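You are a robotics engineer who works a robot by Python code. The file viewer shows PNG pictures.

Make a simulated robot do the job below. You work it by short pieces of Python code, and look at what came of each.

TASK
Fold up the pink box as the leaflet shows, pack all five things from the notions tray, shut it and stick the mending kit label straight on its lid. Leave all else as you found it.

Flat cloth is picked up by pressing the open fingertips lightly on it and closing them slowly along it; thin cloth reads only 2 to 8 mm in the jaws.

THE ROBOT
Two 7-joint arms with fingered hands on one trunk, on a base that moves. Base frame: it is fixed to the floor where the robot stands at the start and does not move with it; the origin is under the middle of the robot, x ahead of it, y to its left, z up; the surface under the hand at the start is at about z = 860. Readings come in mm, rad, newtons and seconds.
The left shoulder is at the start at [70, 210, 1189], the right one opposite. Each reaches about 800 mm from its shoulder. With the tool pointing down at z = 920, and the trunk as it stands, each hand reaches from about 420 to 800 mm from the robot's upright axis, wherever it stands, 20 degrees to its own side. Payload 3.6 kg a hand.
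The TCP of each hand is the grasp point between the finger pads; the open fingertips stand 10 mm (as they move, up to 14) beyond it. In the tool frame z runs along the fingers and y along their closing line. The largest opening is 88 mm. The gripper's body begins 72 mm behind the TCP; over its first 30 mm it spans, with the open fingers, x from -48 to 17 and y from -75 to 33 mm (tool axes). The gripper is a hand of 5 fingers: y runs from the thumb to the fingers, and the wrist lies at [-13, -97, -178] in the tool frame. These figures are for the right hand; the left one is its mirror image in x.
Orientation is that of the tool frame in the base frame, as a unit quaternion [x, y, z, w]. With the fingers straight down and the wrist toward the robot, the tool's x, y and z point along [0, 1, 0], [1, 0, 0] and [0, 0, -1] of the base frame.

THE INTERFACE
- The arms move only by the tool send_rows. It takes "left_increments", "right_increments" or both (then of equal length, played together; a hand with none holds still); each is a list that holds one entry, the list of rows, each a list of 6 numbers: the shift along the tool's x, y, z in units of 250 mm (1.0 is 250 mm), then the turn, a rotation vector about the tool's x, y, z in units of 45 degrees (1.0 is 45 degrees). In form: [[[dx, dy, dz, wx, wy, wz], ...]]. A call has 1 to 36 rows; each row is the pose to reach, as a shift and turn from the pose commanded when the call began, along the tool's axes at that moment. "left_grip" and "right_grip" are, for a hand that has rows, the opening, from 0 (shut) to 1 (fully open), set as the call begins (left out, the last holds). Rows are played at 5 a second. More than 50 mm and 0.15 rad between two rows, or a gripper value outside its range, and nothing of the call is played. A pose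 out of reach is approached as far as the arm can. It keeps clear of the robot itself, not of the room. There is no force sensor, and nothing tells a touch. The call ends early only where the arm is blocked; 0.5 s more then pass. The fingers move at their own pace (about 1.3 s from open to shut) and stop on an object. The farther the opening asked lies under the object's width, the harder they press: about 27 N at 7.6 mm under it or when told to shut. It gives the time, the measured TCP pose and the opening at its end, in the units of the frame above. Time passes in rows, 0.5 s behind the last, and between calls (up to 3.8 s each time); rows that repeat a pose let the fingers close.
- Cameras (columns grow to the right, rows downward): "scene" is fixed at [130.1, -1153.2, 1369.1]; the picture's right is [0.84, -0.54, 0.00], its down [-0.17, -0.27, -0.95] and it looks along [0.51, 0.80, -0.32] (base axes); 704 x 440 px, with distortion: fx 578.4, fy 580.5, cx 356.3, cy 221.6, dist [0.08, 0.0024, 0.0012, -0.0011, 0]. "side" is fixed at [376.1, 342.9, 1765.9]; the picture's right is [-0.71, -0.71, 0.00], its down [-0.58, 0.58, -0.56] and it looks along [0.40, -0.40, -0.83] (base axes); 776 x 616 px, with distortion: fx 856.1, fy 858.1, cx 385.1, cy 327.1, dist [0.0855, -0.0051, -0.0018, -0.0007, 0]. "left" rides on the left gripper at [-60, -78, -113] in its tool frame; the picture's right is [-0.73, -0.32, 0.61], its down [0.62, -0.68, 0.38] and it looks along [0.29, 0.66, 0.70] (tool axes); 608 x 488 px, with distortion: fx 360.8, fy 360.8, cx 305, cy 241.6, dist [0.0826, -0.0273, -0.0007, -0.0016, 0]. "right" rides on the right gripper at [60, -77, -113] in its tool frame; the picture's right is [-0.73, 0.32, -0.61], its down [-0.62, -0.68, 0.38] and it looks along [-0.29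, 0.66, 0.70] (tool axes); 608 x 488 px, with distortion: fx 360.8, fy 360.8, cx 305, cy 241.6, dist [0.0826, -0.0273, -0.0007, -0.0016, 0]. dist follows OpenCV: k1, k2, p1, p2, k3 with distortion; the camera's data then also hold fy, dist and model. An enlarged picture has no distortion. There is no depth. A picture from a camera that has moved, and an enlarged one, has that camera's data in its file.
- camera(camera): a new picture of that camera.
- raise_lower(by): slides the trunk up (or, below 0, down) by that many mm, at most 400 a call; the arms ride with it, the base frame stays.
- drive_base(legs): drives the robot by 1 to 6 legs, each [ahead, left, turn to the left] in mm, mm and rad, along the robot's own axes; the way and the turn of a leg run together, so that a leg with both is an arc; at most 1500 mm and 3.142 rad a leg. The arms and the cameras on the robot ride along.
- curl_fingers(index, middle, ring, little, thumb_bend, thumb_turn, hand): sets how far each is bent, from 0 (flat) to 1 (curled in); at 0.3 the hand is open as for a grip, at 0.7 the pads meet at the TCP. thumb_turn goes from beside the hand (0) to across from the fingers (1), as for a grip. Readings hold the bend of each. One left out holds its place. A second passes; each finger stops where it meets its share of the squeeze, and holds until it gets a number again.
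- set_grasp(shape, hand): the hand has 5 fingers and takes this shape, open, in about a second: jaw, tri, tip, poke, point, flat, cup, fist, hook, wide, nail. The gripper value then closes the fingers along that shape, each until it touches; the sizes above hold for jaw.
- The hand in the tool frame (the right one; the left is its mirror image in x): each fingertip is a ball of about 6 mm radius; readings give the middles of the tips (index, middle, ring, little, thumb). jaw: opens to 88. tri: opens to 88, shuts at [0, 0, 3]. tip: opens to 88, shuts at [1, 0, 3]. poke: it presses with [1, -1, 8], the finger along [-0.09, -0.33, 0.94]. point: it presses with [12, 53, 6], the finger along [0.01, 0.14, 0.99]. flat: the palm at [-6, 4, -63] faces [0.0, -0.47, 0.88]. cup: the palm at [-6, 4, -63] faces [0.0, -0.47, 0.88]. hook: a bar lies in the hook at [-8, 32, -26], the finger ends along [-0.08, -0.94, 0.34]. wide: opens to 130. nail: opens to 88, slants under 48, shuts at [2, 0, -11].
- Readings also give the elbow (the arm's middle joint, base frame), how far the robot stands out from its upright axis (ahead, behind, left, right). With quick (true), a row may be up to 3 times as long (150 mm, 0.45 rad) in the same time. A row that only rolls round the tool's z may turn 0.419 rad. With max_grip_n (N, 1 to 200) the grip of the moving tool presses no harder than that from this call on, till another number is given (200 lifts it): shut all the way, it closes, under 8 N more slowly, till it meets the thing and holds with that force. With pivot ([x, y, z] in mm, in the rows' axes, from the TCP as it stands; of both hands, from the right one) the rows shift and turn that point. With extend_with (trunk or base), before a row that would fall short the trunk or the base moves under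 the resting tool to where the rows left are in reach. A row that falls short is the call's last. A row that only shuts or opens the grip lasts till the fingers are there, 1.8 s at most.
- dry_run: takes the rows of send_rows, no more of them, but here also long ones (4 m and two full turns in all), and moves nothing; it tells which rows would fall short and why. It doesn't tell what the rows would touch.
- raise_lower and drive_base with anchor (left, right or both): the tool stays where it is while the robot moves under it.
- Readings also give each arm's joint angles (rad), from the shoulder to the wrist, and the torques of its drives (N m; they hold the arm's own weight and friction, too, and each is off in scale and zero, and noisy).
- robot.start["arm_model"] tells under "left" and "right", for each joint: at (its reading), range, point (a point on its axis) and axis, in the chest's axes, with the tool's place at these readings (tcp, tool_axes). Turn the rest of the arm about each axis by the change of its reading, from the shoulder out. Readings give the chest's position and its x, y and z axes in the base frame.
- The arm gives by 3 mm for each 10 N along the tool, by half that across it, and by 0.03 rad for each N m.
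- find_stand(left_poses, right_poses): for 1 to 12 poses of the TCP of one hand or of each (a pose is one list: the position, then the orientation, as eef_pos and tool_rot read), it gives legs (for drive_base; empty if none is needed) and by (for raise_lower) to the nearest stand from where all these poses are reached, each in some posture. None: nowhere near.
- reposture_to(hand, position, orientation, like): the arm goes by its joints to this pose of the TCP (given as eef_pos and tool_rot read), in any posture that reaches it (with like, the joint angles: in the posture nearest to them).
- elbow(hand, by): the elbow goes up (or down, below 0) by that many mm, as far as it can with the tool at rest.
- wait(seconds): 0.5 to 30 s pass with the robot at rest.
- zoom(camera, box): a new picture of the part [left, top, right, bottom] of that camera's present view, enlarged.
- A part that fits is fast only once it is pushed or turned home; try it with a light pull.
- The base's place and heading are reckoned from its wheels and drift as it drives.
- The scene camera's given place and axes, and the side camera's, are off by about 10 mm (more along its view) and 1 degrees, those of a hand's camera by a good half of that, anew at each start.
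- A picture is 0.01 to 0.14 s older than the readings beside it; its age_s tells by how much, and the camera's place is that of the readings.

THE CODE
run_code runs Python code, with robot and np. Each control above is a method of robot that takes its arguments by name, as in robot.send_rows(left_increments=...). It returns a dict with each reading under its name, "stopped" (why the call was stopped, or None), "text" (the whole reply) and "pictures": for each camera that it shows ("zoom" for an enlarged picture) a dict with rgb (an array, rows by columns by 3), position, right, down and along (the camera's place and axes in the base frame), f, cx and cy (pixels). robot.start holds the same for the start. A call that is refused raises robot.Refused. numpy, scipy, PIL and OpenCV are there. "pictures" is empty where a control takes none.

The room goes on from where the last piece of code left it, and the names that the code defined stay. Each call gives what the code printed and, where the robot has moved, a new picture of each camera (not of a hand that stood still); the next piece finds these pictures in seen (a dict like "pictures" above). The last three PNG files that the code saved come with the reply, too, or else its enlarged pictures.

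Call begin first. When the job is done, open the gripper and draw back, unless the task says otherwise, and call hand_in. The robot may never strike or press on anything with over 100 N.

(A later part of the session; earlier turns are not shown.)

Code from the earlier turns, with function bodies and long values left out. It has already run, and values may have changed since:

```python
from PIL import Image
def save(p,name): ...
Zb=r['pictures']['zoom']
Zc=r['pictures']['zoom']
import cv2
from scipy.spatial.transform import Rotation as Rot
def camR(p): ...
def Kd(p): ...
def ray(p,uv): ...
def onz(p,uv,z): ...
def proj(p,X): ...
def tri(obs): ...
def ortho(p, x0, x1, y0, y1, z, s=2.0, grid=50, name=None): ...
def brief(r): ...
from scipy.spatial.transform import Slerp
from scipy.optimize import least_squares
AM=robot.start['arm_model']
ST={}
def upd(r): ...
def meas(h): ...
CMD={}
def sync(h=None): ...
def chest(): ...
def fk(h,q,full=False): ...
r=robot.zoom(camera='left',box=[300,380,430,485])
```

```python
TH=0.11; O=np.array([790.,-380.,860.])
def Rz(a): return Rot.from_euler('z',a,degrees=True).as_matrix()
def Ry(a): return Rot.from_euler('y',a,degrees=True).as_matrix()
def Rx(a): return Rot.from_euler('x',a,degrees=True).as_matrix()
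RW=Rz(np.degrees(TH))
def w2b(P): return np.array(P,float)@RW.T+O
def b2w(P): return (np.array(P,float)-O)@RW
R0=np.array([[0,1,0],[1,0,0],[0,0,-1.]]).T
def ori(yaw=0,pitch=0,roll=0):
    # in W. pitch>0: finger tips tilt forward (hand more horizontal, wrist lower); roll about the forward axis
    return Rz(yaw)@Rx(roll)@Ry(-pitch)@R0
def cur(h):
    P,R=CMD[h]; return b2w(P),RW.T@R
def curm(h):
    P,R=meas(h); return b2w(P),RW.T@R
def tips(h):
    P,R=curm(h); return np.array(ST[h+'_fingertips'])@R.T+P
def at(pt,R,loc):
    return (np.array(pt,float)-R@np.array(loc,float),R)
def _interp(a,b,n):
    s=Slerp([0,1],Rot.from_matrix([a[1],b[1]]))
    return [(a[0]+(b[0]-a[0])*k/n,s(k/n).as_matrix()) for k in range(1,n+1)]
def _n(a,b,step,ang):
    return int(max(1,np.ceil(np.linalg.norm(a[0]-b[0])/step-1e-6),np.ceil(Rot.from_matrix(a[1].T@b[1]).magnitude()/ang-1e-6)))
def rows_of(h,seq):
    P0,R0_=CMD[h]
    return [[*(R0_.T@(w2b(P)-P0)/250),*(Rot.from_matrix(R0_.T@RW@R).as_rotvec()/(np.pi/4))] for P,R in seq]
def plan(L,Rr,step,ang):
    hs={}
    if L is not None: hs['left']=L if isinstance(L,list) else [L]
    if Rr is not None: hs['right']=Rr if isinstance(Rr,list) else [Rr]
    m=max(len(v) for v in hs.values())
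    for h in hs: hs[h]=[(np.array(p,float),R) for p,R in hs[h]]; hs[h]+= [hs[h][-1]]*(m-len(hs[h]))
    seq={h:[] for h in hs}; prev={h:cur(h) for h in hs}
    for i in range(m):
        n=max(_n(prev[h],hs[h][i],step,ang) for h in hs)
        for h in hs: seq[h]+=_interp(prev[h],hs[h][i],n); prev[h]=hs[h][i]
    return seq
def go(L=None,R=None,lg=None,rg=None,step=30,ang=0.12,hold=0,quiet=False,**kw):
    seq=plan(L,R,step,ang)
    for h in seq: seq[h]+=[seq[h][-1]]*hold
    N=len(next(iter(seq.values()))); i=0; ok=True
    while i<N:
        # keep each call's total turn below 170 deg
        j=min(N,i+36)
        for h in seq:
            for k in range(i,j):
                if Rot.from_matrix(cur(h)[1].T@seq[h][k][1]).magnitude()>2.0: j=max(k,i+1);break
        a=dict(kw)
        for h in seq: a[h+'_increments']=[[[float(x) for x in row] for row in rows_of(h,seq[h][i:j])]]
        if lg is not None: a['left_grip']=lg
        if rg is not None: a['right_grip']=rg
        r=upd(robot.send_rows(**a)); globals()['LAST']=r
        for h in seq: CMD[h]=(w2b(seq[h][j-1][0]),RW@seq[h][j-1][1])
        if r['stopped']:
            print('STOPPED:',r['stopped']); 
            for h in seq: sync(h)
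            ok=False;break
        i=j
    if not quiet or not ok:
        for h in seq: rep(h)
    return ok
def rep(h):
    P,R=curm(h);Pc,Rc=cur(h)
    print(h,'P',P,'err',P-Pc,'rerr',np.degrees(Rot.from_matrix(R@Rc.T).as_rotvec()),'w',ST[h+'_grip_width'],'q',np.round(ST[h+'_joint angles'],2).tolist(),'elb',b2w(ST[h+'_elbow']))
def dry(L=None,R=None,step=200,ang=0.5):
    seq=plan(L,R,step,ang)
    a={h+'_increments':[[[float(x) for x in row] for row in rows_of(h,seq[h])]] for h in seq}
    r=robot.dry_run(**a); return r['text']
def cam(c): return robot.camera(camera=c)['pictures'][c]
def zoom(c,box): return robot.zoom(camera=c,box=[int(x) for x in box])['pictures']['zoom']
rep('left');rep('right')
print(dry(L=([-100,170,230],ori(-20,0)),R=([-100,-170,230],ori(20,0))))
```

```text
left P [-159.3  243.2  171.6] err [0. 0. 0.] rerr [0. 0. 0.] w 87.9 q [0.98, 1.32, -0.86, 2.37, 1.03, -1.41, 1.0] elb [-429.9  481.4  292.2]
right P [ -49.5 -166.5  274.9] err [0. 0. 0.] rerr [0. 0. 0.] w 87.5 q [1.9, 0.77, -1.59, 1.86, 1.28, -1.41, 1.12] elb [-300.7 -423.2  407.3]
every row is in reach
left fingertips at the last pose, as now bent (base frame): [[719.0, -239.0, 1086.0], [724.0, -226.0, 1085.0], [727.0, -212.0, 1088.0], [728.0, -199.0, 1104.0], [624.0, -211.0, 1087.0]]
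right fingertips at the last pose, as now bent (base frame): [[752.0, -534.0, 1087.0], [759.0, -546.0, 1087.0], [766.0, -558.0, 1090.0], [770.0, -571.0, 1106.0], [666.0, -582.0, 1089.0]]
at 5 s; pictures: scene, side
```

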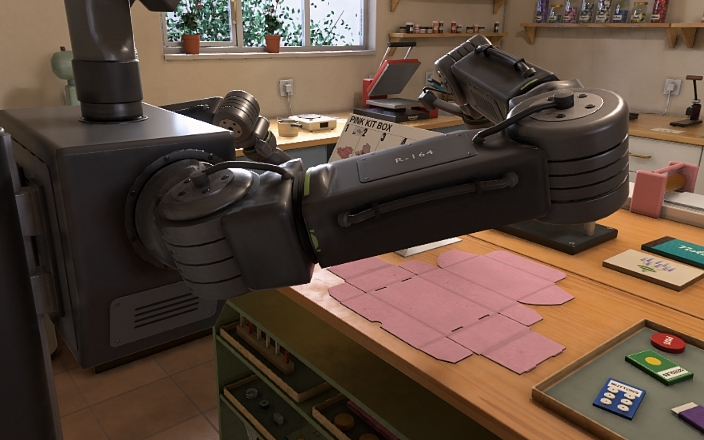

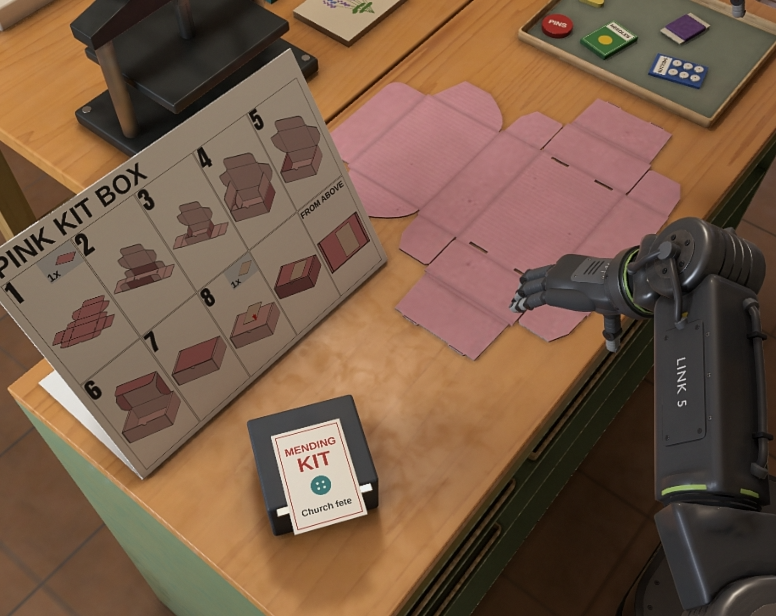

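```python
VIEWS=[]
def grab(cs=('left','right')):
    for c in cs:
        p=dict(cam(c)); p['name']=c
        if c in('left','right'): p['pose']=meas(c)
        VIEWS.append(p)
grab()
go(L=([-100,170,230],ori(0,0)),R=([-100,-170,230],ori(0,0)));grab()
go(L=([-60,140,150],ori(10,0)),R=([-60,-140,150],ori(-10,0)));grab()
go(L=([-20,150,220],ori(-35,0)),R=([-20,-150,220],ori(35,0)));grab()
def sheet(ps,name,cols=2,sc=1):
    ims=[p['rgb'] if isinstance(p,dict) else p for p in ps]
    H=max(i.shape[0] for i in ims);W=max(i.shape[1] for i in ims)
    rows=(len(ims)+cols-1)//cols
    out=np.zeros((rows*H,cols*W,3),np.uint8)
    for k,i in enumerate(ims): out[k//cols*H:k//cols*H+i.shape[0],k%cols*W:k%cols*W+i.shape[1]]=i
    if sc!=1: out=cv2.resize(out,None,fx=sc,fy=sc,interpolation=cv2.INTER_AREA if sc<1 else cv2.INTER_CUBIC)
    Image.fromarray(out).save(name)
sheet(VIEWS[2:],'a.png',2,0.8)
```

```text
left P [-98.7 167.2 228.4] err [ 1.3 -2.8 -1.6] rerr [0.  0.2 0. ] w 87.9 q [1.78, 1.0, -1.55, 2.14, 1.18, -1.41, 1.17] elb [-339.8  434.8  368.4]
right P [ -97.1 -170.8  228.6] err [ 2.9 -0.8 -1.4] rerr [ 0.1  0.1 -0.1] w 87.5 q [2.08, 0.85, -1.9, 2.12, 1.25, -1.26, 1.34] elb [-324.9 -442.5  430.4]
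left P [-59.5 140.  148.8] err [ 0.5 -0.  -1.2] rerr [ 0.1  0.1 -0.2] w 87.9 q [1.84, 0.79, -1.91, 2.0, 1.02, -1.27, 1.52] elb [-293.5  388.4  383.1]
right P [ -59.7 -141.1  146.8] err [ 0.3 -1.1 -3.2] rerr [0.  0.2 0.2] w 87.7 q [1.94, 0.62, -2.04, 1.97, 1.07, -1.21, 1.66] elb [-276.7 -391.6  414.3]
left P [-18.2 149.2 217.5] err [ 1.8 -0.8 -2.5] rerr [-0.   0.1 -0.4] w 87.9 q [1.88, 0.87, -1.79, 1.7, 1.63, -0.93, 0.24] elb [-313.1  407.5  394.5]
right P [ -19.9 -150.4  219.2] err [ 0.1 -0.4 -0.8] rerr [ 0.4 -0.1 -0.2] w 87.7 q [1.96, 0.76, -1.9, 1.7, 1.63, -0.86, 0.36] elb [-299.1 -423.8  414.6]
at 10 s; pictures: scene, right, left, side, a.png
```

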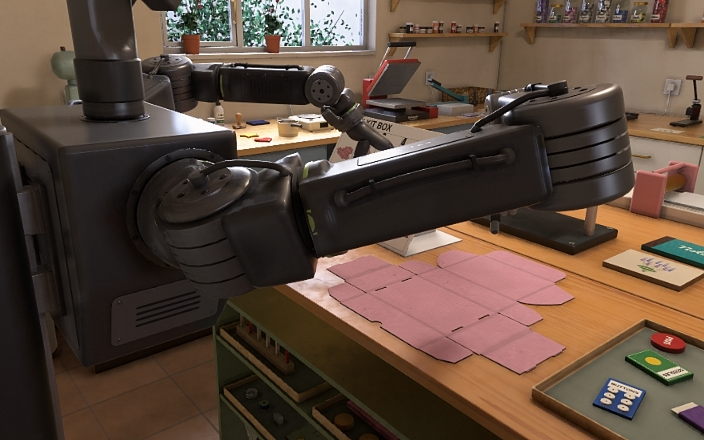

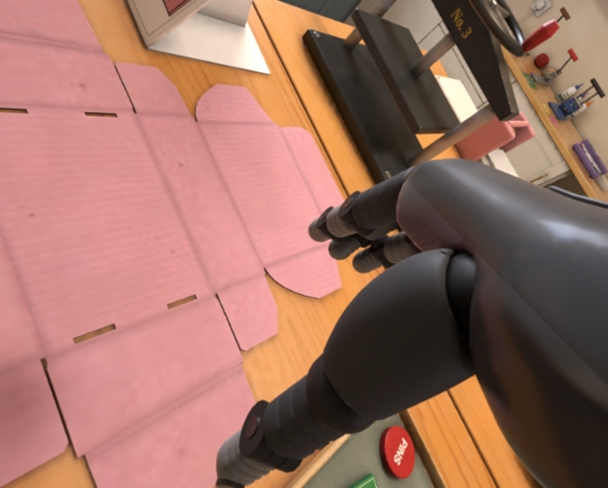

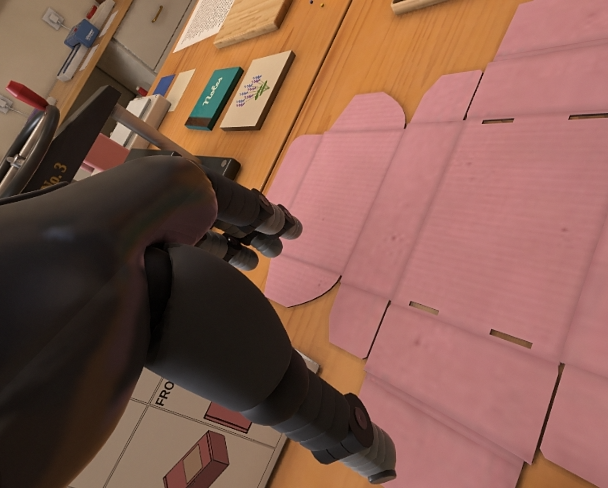

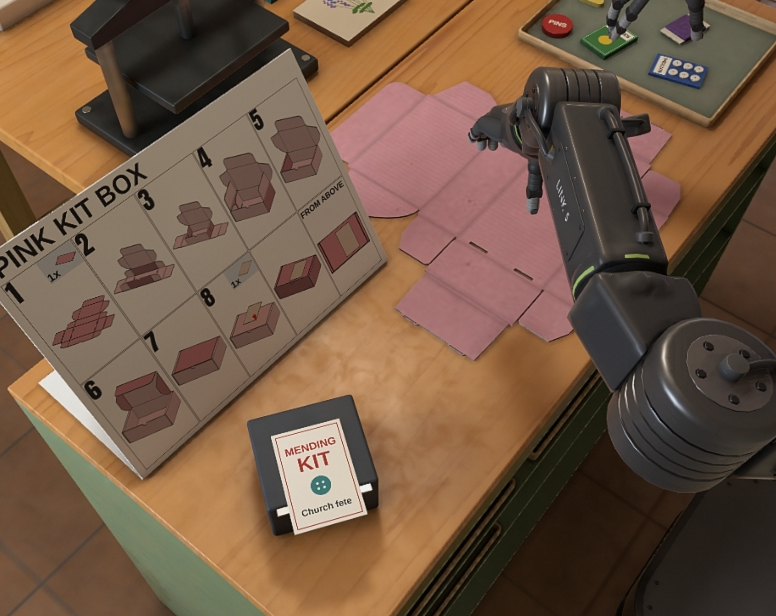

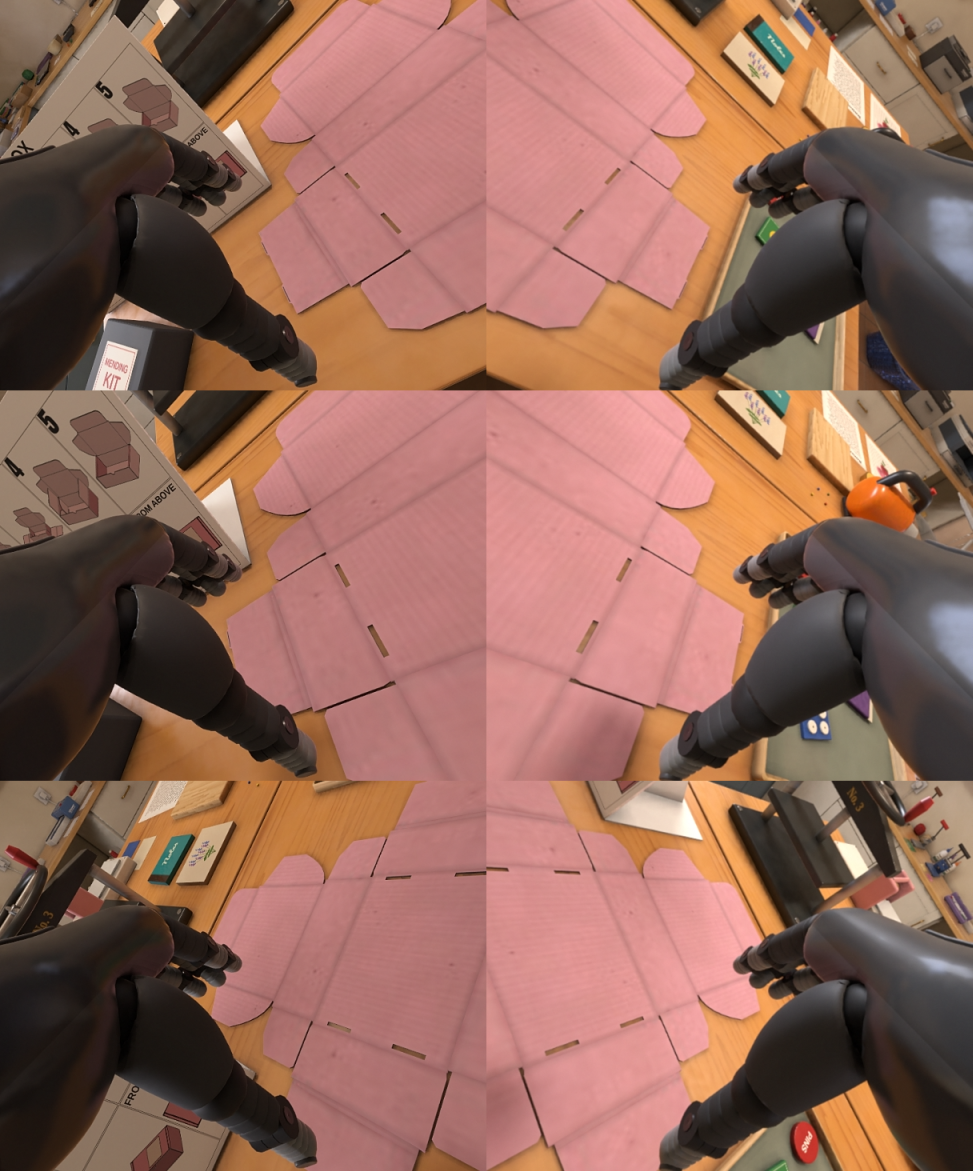

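```python
robot.wait(seconds=0.5); upd(robot.wait(seconds=0.5)); rep('left');rep('right')
VIEWS=VIEWS[:2]; grab()
go(L=([-30,130,120],ori(-50,10)),R=([-30,-130,120],ori(50,10)),hold=4);grab()
go(L=([-110,120,130],ori(-10,10)),R=([-110,-120,130],ori(10,10)),hold=4);grab()
go(L=([60,130,160],ori(-10,0)),R=([60,-130,160],ori(10,0)),hold=4);grab()
go(L=([-60,150,200],ori(0,25)),R=([-60,-150,200],ori(0,25)),hold=4);grab()
def orthoW(p,u0,u1,v0,v1,z,s=2.,grid=50,name=None,mask=False):
    H=int((u1-u0)*s);W=int((v1-v0)*s)
    U,V=np.meshgrid(u1-np.arange(H)/s,v1-np.arange(W)/s,indexing='ij')
    uv=proj(p,w2b(np.c_[U.ravel(),V.ravel(),np.full(U.size,z)])).reshape(H,W,2).astype(np.float32)
    im=cv2.remap(np.ascontiguousarray(p['rgb']),uv[...,0],uv[...,1],cv2.INTER_CUBIC)
    if grid:
        for x in np.arange(np.ceil(u0/grid)*grid,u1,grid):
            r=int((u1-x)*s); cv2.putText(im,str(int(x)),(2,r+4),0,0.4,(0,255,255),1)
            for y in np.arange(np.ceil(v0/grid)*grid,v1,grid):
                cv2.drawMarker(im,(int((v1-y)*s),r),(0,255,255),cv2.MARKER_CROSS,5,1)
        for y in np.arange(np.ceil(v0/grid)*grid,v1,grid):
            c=int((v1-y)*s); cv2.putText(im,str(int(y)),(c-14,12),0,0.4,(0,255,255),1)
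    if name: Image.fromarray(im).save(name)
    return im
sheet([orthoW(p,-200,380,-300,300,3,0.8) for p in VIEWS],'a.png',4)
orthoW(Zb,-200,380,-300,300,3,2,name='b.png');
```

```text
left P [-17.9 149.2 217.2] err [ 2.1 -0.8 -2.8] rerr [ 0.1  0.2 -0.2] w 87.9 q [1.88, 0.87, -1.79, 1.7, 1.63, -0.93, 0.24] elb [-313.1  407.5  394.5]
right P [ -19.9 -150.6  218.8] err [ 0.1 -0.6 -1.2] rerr [ 0.4 -0.1 -0.3] w 87.7 q [1.96, 0.76, -1.9, 1.7, 1.63, -0.86, 0.36] elb [-299.1 -423.8  414.6]
left P [-29.2 130.2 117.5] err [ 0.8  0.2 -2.5] rerr [-0.2 -0.2 -0.2] w 87.9 q [1.58, 0.94, -1.78, 1.74, 1.63, -0.56, -0.12] elb [-321.2  421.2  331.1]
right P [ -28.3 -130.5  118.5] err [ 1.7 -0.5 -1.5] rerr [-0.2  0.  -0.3] w 87.7 q [1.69, 0.82, -1.92, 1.75, 1.55, -0.48, 0.07] elb [-299.2 -434.2  354.7]
left P [-109.1  119.8  126.2] err [ 0.9 -0.2 -3.8] rerr [-0.1  0.  -0.2] w 87.9 q [1.52, 0.98, -1.7, 2.29, 0.62, -1.18, 1.36] elb [-333.4  426.   321.1]
right P [-108.1 -121.1  130.6] err [ 1.9 -1.1  0.6] rerr [ 0.1  0.1 -0.1] w 87.7 q [1.62, 0.82, -1.8, 2.26, 0.64, -1.23, 1.49] elb [-298.3 -431.7  339.1]
left P [ 62.5 130.6 157.6] err [ 2.5  0.6 -2.4] rerr [-0.3 -0.   0. ] w 87.9 q [1.61, 0.62, -1.64, 1.41, 1.19, -1.01, 0.75] elb [-260.7  345.8  348.4]
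right P [  58.9 -131.1  158.9] err [-1.1 -1.1 -1.1] rerr [-0.1  0.1  0.1] w 87.7 q [1.66, 0.53, -1.73, 1.4, 1.2, -1.0, 0.84] elb [-247.3 -362.4  359.1]
left P [-61.6 148.8 196.3] err [-1.6 -1.2 -3.7] rerr [-0.1 -0.  -0.1] w 87.9 q [1.6, 1.0, -1.69, 2.28, 0.44, -1.28, 1.51] elb [-335.3  431.6  341.5]
right P [ -58.7 -149.7  200.3] err [1.3 0.3 0.3] rerr [-0.1 -0.1 -0.3] w 87.7 q [1.7, 0.84, -1.78, 2.25, 0.47, -1.35, 1.62] elb [-303.8 -440.5  362.4]
at 19 s; pictures: scene, right, left, side, a.png, b.png
```

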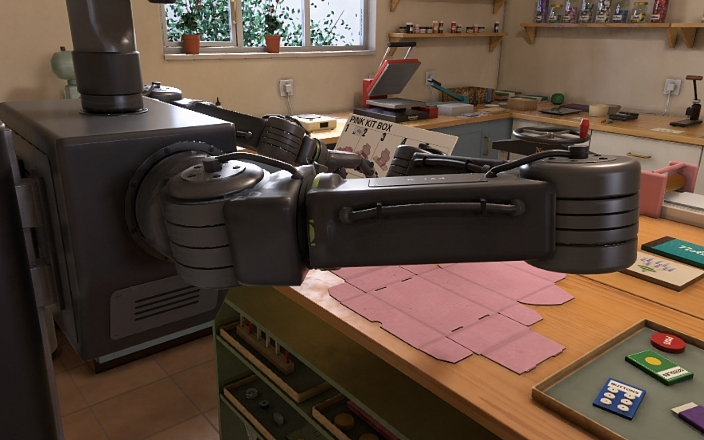

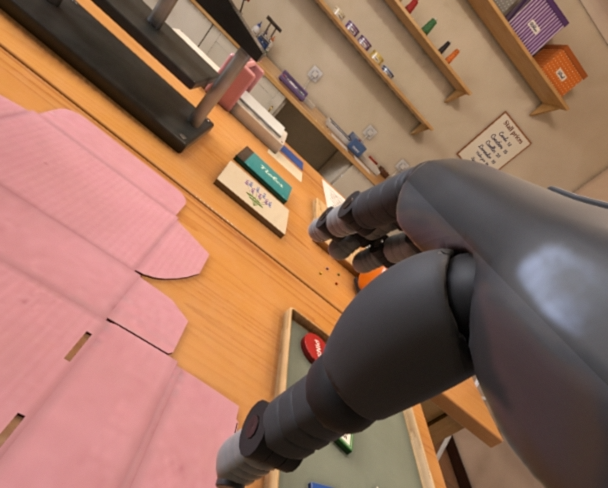

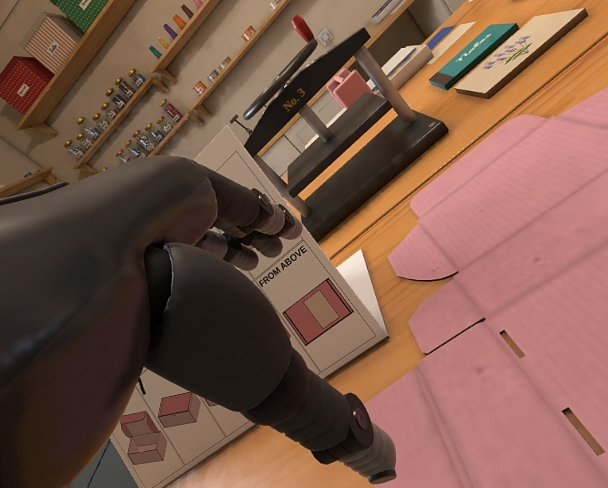

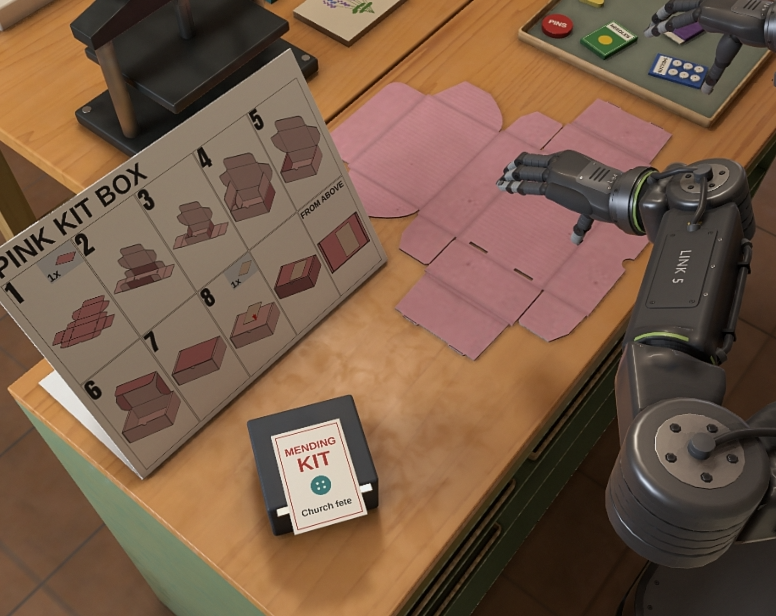

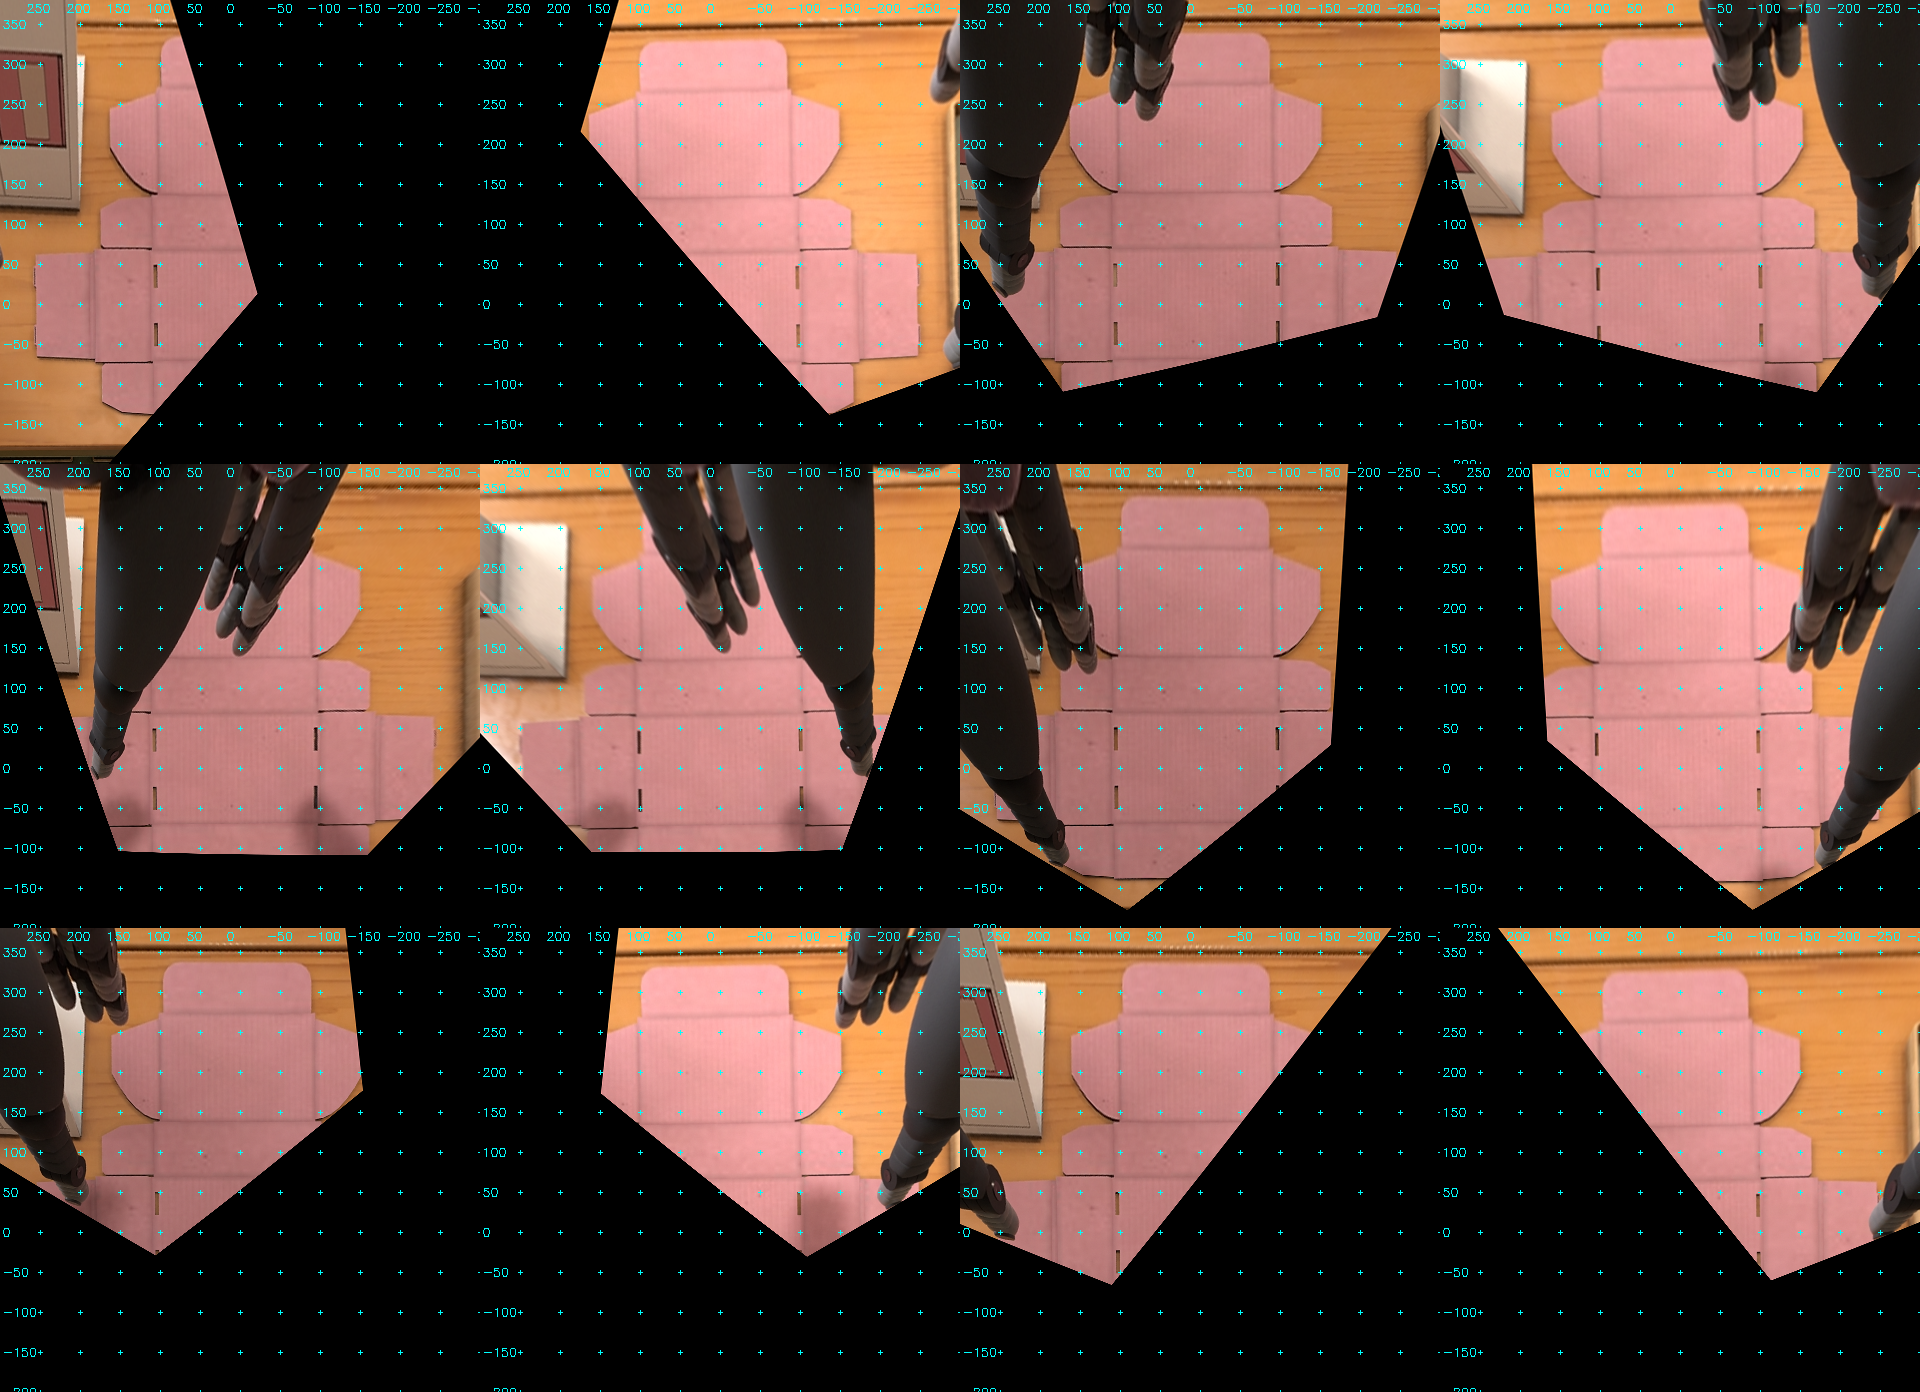

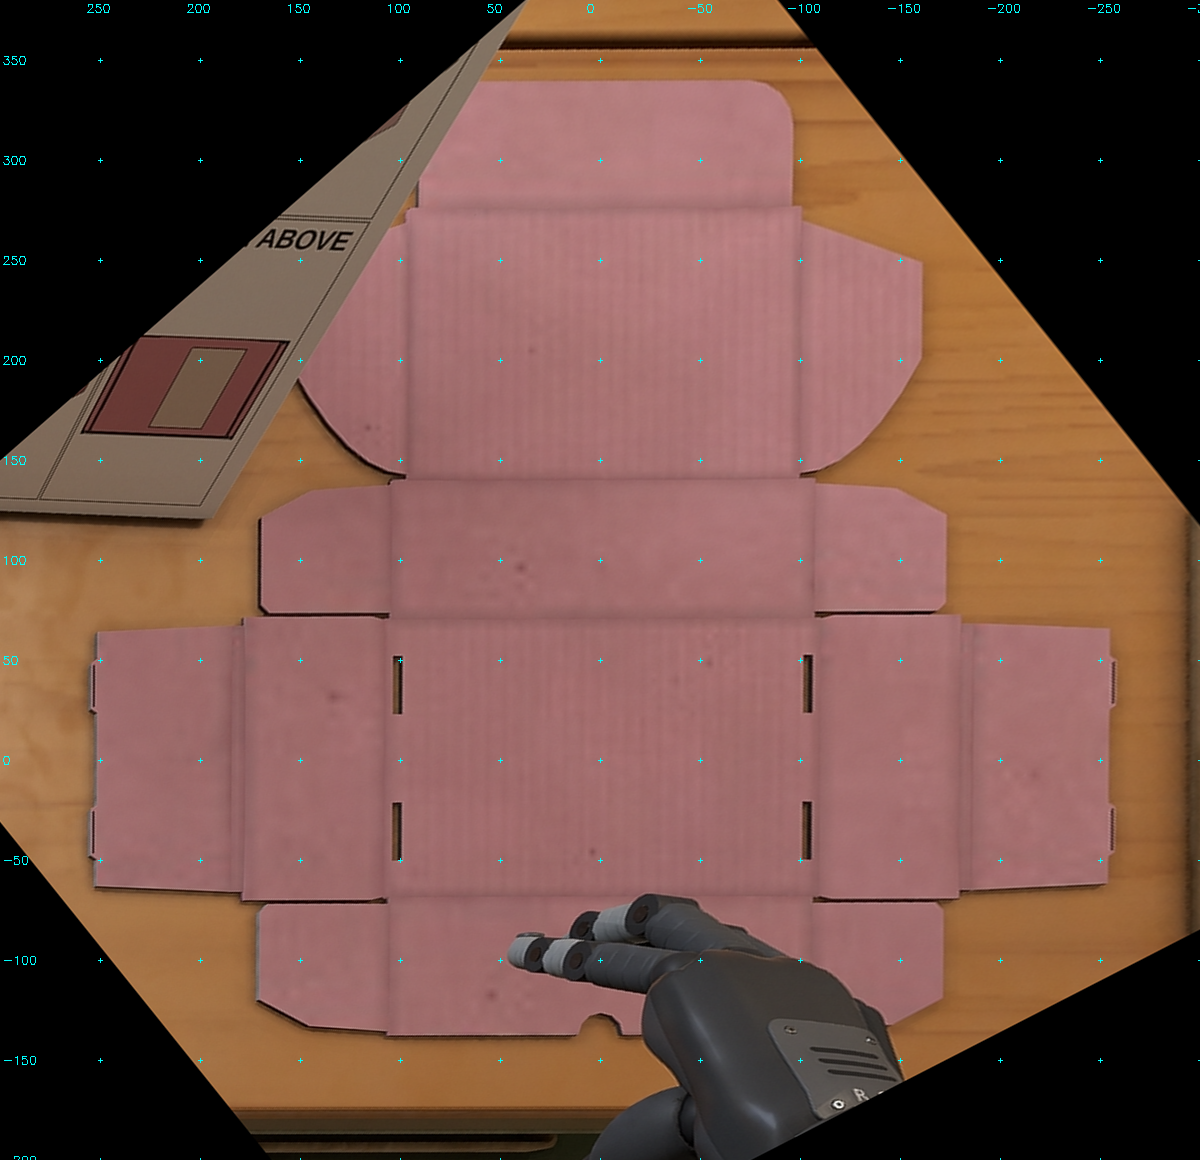

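```python
feats=[(38,101.5),(-35,101.5),(38,-104),(-35,-103.5),(73,106),(73,-108),(-70,107),(-70,-108),(73,170),(73,-174),(-70,174),(-70,-174),(-120,171),(-118,-171),(121,170),(122,-173),(141,100),(141,-103),(64,251),(-63,252),(66,-254),(-62,-254),(248,-161),(275,-99),(334,-90),(-133,146),(136,-148),(202,-161)]
s=3.
def blue(p,u0,u1,v0,v1,z=3):
    im=orthoW(p,u0,u1,v0,v1,z,s,grid=0).astype(np.float32)
    return cv2.GaussianBlur(im[...,2],(0,0),2.0), (im.sum(2)==0).mean()
FIX=[dict(robot.start['pictures']['side'],name='side'),dict(robot.start['pictures']['scene'],name='scene')]
ALL=VIEWS+[dict(Zc,name='scene')]
obs=[]
for j,(u,v) in enumerate(feats):
    hw=20 if j<4 else 14
    T,_=blue(Zb,u-hw,u+hw,v-hw,v+hw)
    obs.append((-1,j,proj(Zb,w2b([u,v,3]))[0]))
    for i,p in enumerate(ALL):
        m=22 if p['name']=='scene' else 12
        I,bad=blue(p,u-hw-m,u+hw+m,v-hw-m,v+hw+m)
        if bad>0.05: continue
        c=cv2.matchTemplate(I,T,cv2.TM_CCOEFF_NORMED); _,mx,_,(x,y)=cv2.minMaxLoc(c)
        if mx>0.8 and 0<x<c.shape[1]-1 and 0<y<c.shape[0]-1:
            obs.append((i,j,proj(p,w2b([u+m-y/s,v+m-x/s,3]))[0]))
ALL2=ALL+[dict(Zb,name='side')]
print(len(obs),np.bincount([o[0]%len(ALL2) for o in obs]))
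def corr(p,c,name=None):
    # c: 6 numbers, shift (mm) and turn (rad) in the camera's own axes
    q=dict(p);R=camR(p); q['position']=np.array(p['position'])+R.T@c[:3]
    R2=Rot.from_rotvec(c[3:]).as_matrix()@R
    q['right'],q['down'],q['along']=R2; return q
names=['left','right','side','scene']
def res(x,raw=False):
    C={n:x[6*k:6*k+6] for k,n in enumerate(names)}; z=x[24]; F=x[25:].reshape(-1,2)
    ps=[corr(p,C[p['name']]) for p in ALL2]
    out=[]
    for i,j,uv in obs:
        X=w2b([F[j,0],F[j,1],z]);p=ps[i]
        out.append((proj(p,X)[0]-uv)/p['f']*np.linalg.norm(X-p['position']))
    out=np.array(out)
    if raw: return out
    pr=np.r_[x[0:3]/5,x[3:6]/0.01,x[6:9]/5,x[9:12]/0.01,x[12:15]/15,x[15:18]/0.02,x[18:21]/15,x[21:24]/0.02]
    return np.r_[out.ravel()/0.6,pr]
x0=np.r_[np.zeros(24),3,np.array(feats,float).ravel()]
sol=least_squares(res,x0,loss='soft_l1',x_scale='jac')
x=sol.x; e=np.linalg.norm(res(x,True),axis=1); print('median',np.median(e),'90%',np.percentile(e,90),'z',x[24])
CAL={n:x[6*k:6*k+6].copy() for k,n in enumerate(names)}
for n in names: print(n,CAL[n][:3],np.degrees(CAL[n][3:]).round(2).tolist())
print(np.c_[feats,x[25:].reshape(-1,2)])
```

```text
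187 [12 11 17 15 14  9 12 14  7  9  7 10 22 28]
median 0.4538922245991069 90% 1.3444874226176744 z 3.4696772499728823
left [-4.5 -1.4  0.7] [-0.1, -0.31, -0.04]
right [ 0.8 -2.9  2.1] [0.16, -0.53, -0.5]
side [  1.  -10.6  -8. ] [0.62, 0.27, 0.11]
scene [-16.6  -7.5  -3.3] [0.6, -0.64, 0.8]
[[  38.   101.5   39.8  105.9]
 [ -35.   101.5  -33.   105.4]
 [  38.  -104.    40.   -98.1]
 [ -35.  -103.5  -33.1  -98.4]
 [  73.   106.    74.9  110.2]
 [  73.  -108.    75.1 -102.1]
 [ -70.   107.   -67.9  110.2]
 [ -70.  -108.   -67.9 -103.7]
 [  73.   170.    75.1  174.9]
 [  73.  -174.    74.9 -167.4]
 [ -70.   174.   -68.5  176.8]
 [ -70.  -174.   -68.1 -169. ]
 [-120.   171.  -118.8  173.3]
 [-118.  -171.  -116.  -166.1]
 [ 121.   170.   123.2  175.8]
 [ 122.  -173.   123.9 -166.2]
 [ 141.   100.   143.   105.1]
 [ 141.  -103.   143.   -96.6]
 [  64.   251.    66.3  255.6]
 [ -63.   252.   -61.5  255.2]
 [  66.  -254.    68.1 -246.6]
 [ -62.  -254.   -59.9 -247.8]
 [ 248.  -161.   249.9 -153.6]
 [ 275.   -99.   276.7  -91.6]
 [ 334.   -90.   335.4  -82.4]
 [-133.   146.  -131.5  149.2]
 [ 136.  -148.   137.8 -141.3]
 [ 202.  -161.   203.6 -153.4]]
at 19 s; pictures: none, as the robot has not moved
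```

```python
def cam(c): 
    p=corr(robot.camera(camera=c)['pictures'][c],CAL[c]); p['name']=c; return p
def zoom(c,box): 
    p=corr(robot.zoom(camera=c,box=[int(x) for x in box])['pictures']['zoom'],CAL[c]); p['name']=c; return p
Zbc=corr(Zb,CAL['side'])
orthoW(Zbc,-150,350,-270,30,3.4,3,grid=20,name='a.png');
def shape(h,s): 
    r=upd(robot.set_grasp(shape=s,hand=h)); print(h,s,r[h+'_bend'],r[h+'_fingertips'],r[h+'_grip_width'])
shape('right','nail'); shape('left','poke')
for g in (0.55,0.4,0.2,0.0):
    go(R=cur('right'),rg=g,hold=3,quiet=True); print(g,ST['right_bend'],ST['right_fingertips'],ST['right_grip_width'])
```

```text
right nail [0.3, 0.92, 0.91, 0.93, 0.33, 0.97] [[0.9, 49.1, 1.5], [-8.1, -2.6, -37.9], [-20.4, -6.3, -41.1], [-31.6, -8.4, -46.0], [-0.6, -49.4, 1.4]] 87.0
left poke [0.7, 0.9, 0.91, 0.91, 1.0, 0.92] [[-0.9, 3.3, 2.9], [7.6, -2.9, -35.3], [20.6, -6.0, -40.9], [32.1, -7.1, -46.1], [-9.6, 1.8, -32.2]] 0.0
0.55 [0.55, 0.93, 0.95, 0.96, 0.38, 1.0] [[0.1, 30.5, -10.4], [-6.9, -2.7, -39.0], [-20.5, -6.2, -46.8], [-31.2, -7.2, -52.2], [-0.2, -29.8, -11.3]] 49.2
0.4 [0.64, 0.93, 0.95, 0.96, 0.43, 1.0] [[0.3, 23.5, -11.9], [-6.9, -2.7, -39.0], [-20.8, -6.3, -46.8], [-31.2, -7.2, -52.2], [0.5, -23.9, -12.3]] 34.5
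0.2 [0.72, 0.93, 0.95, 0.96, 0.5, 1.0] [[2.0, 14.2, -9.9], [-7.9, -3.2, -39.8], [-20.8, -6.3, -46.8], [-31.2, -7.2, -52.2], [2.4, -14.3, -12.2]] 17.9
0.0 [0.76, 0.99, 1.0, 1.0, 0.55, 1.0] [[4.7, 2.1, -11.7], [-6.7, -3.3, -46.8], [-20.7, -6.0, -52.8], [-29.9, -7.4, -56.6], [1.9, -5.0, -11.2]] 0.1
at 29 s; pictures: scene, right, left, side, a.png
```

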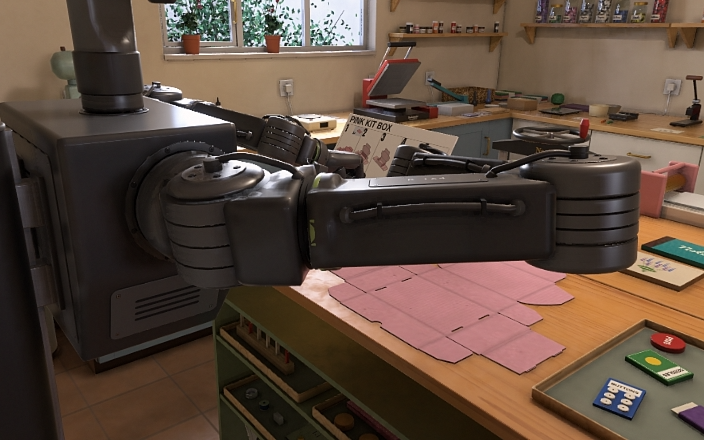

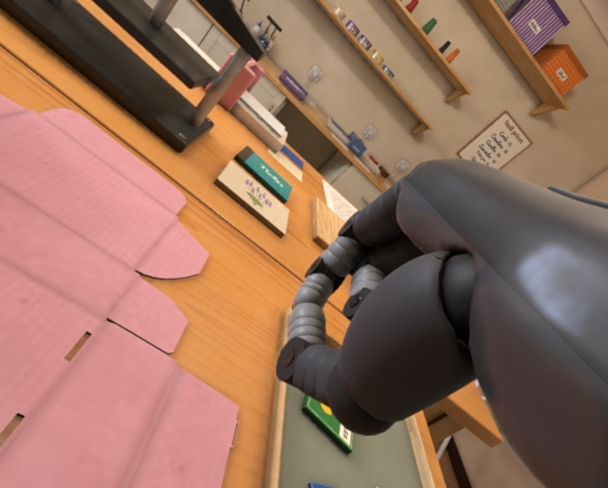

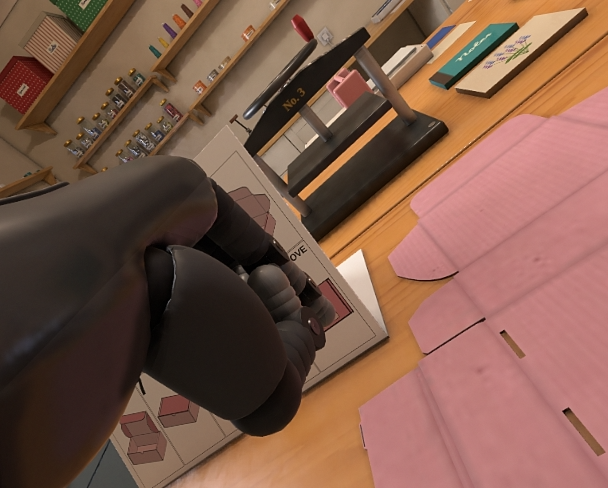

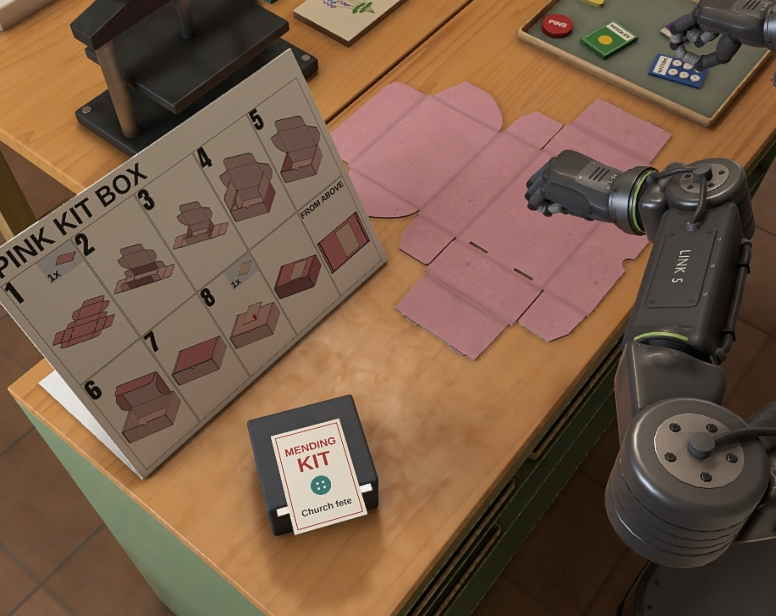

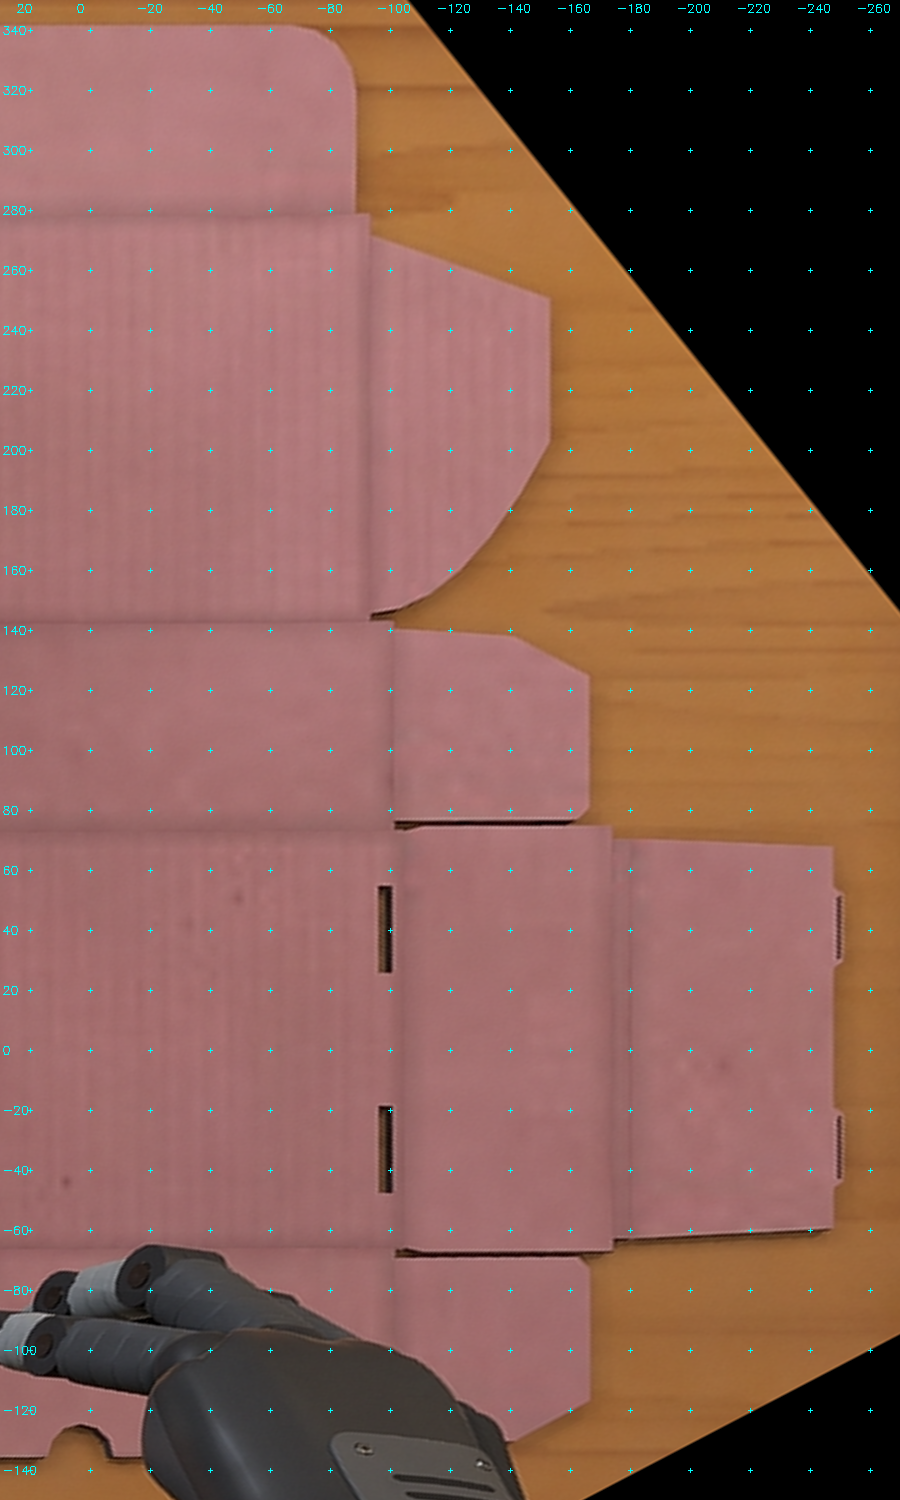

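```python
go(L=([-100,230,200],ori(-35,10)),R=([-20,-20,110],ori(35,0)),rg=0.5,hold=3)
def zoomW(c,P,half,name=None):
    # zoom on W point, half = half width in mm
    p=cam(c); uv=proj(p,w2b(P))[0]; d=np.dot(w2b(P)-p['position'],p['along']); hp=half*p['f']/d
    H,W=p['rgb'].shape[:2]; hp=min(hp,W/2); hv=hp*H/W
    x0=min(max(uv[0]-hp,0),W-2*hp); y0=min(max(uv[1]-hv,0),H-2*hv)
    z=zoom(c,[x0,y0,x0+2*hp,y0+2*hv])
    if name: save(z,name)
    return z
t=tips('right');print(t,ST['right_fingertips'])
m=(t[0]+t[4])/2+[0,0,20]
za=zoomW('side',m,70,'a.png');zb=zoomW('left',m,60,'b.png');zc=zoomW('scene',m,80,'c.png')
```

```text
left P [-97.7 228.7 196.6] err [ 2.3 -1.3 -3.4] rerr [-0.2 -0.1 -0.1] w 0.0 q [1.82, 1.36, -1.77, 2.09, 1.52, -0.77, 0.17] elb [-432.5  484.   348. ]
right P [-17.1 -19.8 108.9] err [ 2.9  0.2 -1.1] rerr [ 0.1  0.2 -0.1] w 43.6 q [1.69, 0.42, -1.87, 1.59, 1.24, -0.8, 0.75] elb [-236.1 -333.5  355.7]
[[  6.3  -3.9 119.4]
 [-14.7 -27.2 148. ]
 [ -9.2 -39.3 155.3]
 [ -5.  -49.  161. ]
 [-41.7 -35.5 120.1]] [[-0.3, 28.3, -10.5], [-7.3, -2.3, -39.1], [-20.3, -4.8, -46.5], [-30.6, -6.9, -52.2], [1.3, -29.2, -11.1]]
at 32 s; pictures: scene, right, left, side, a.png, b.png, c.png
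```

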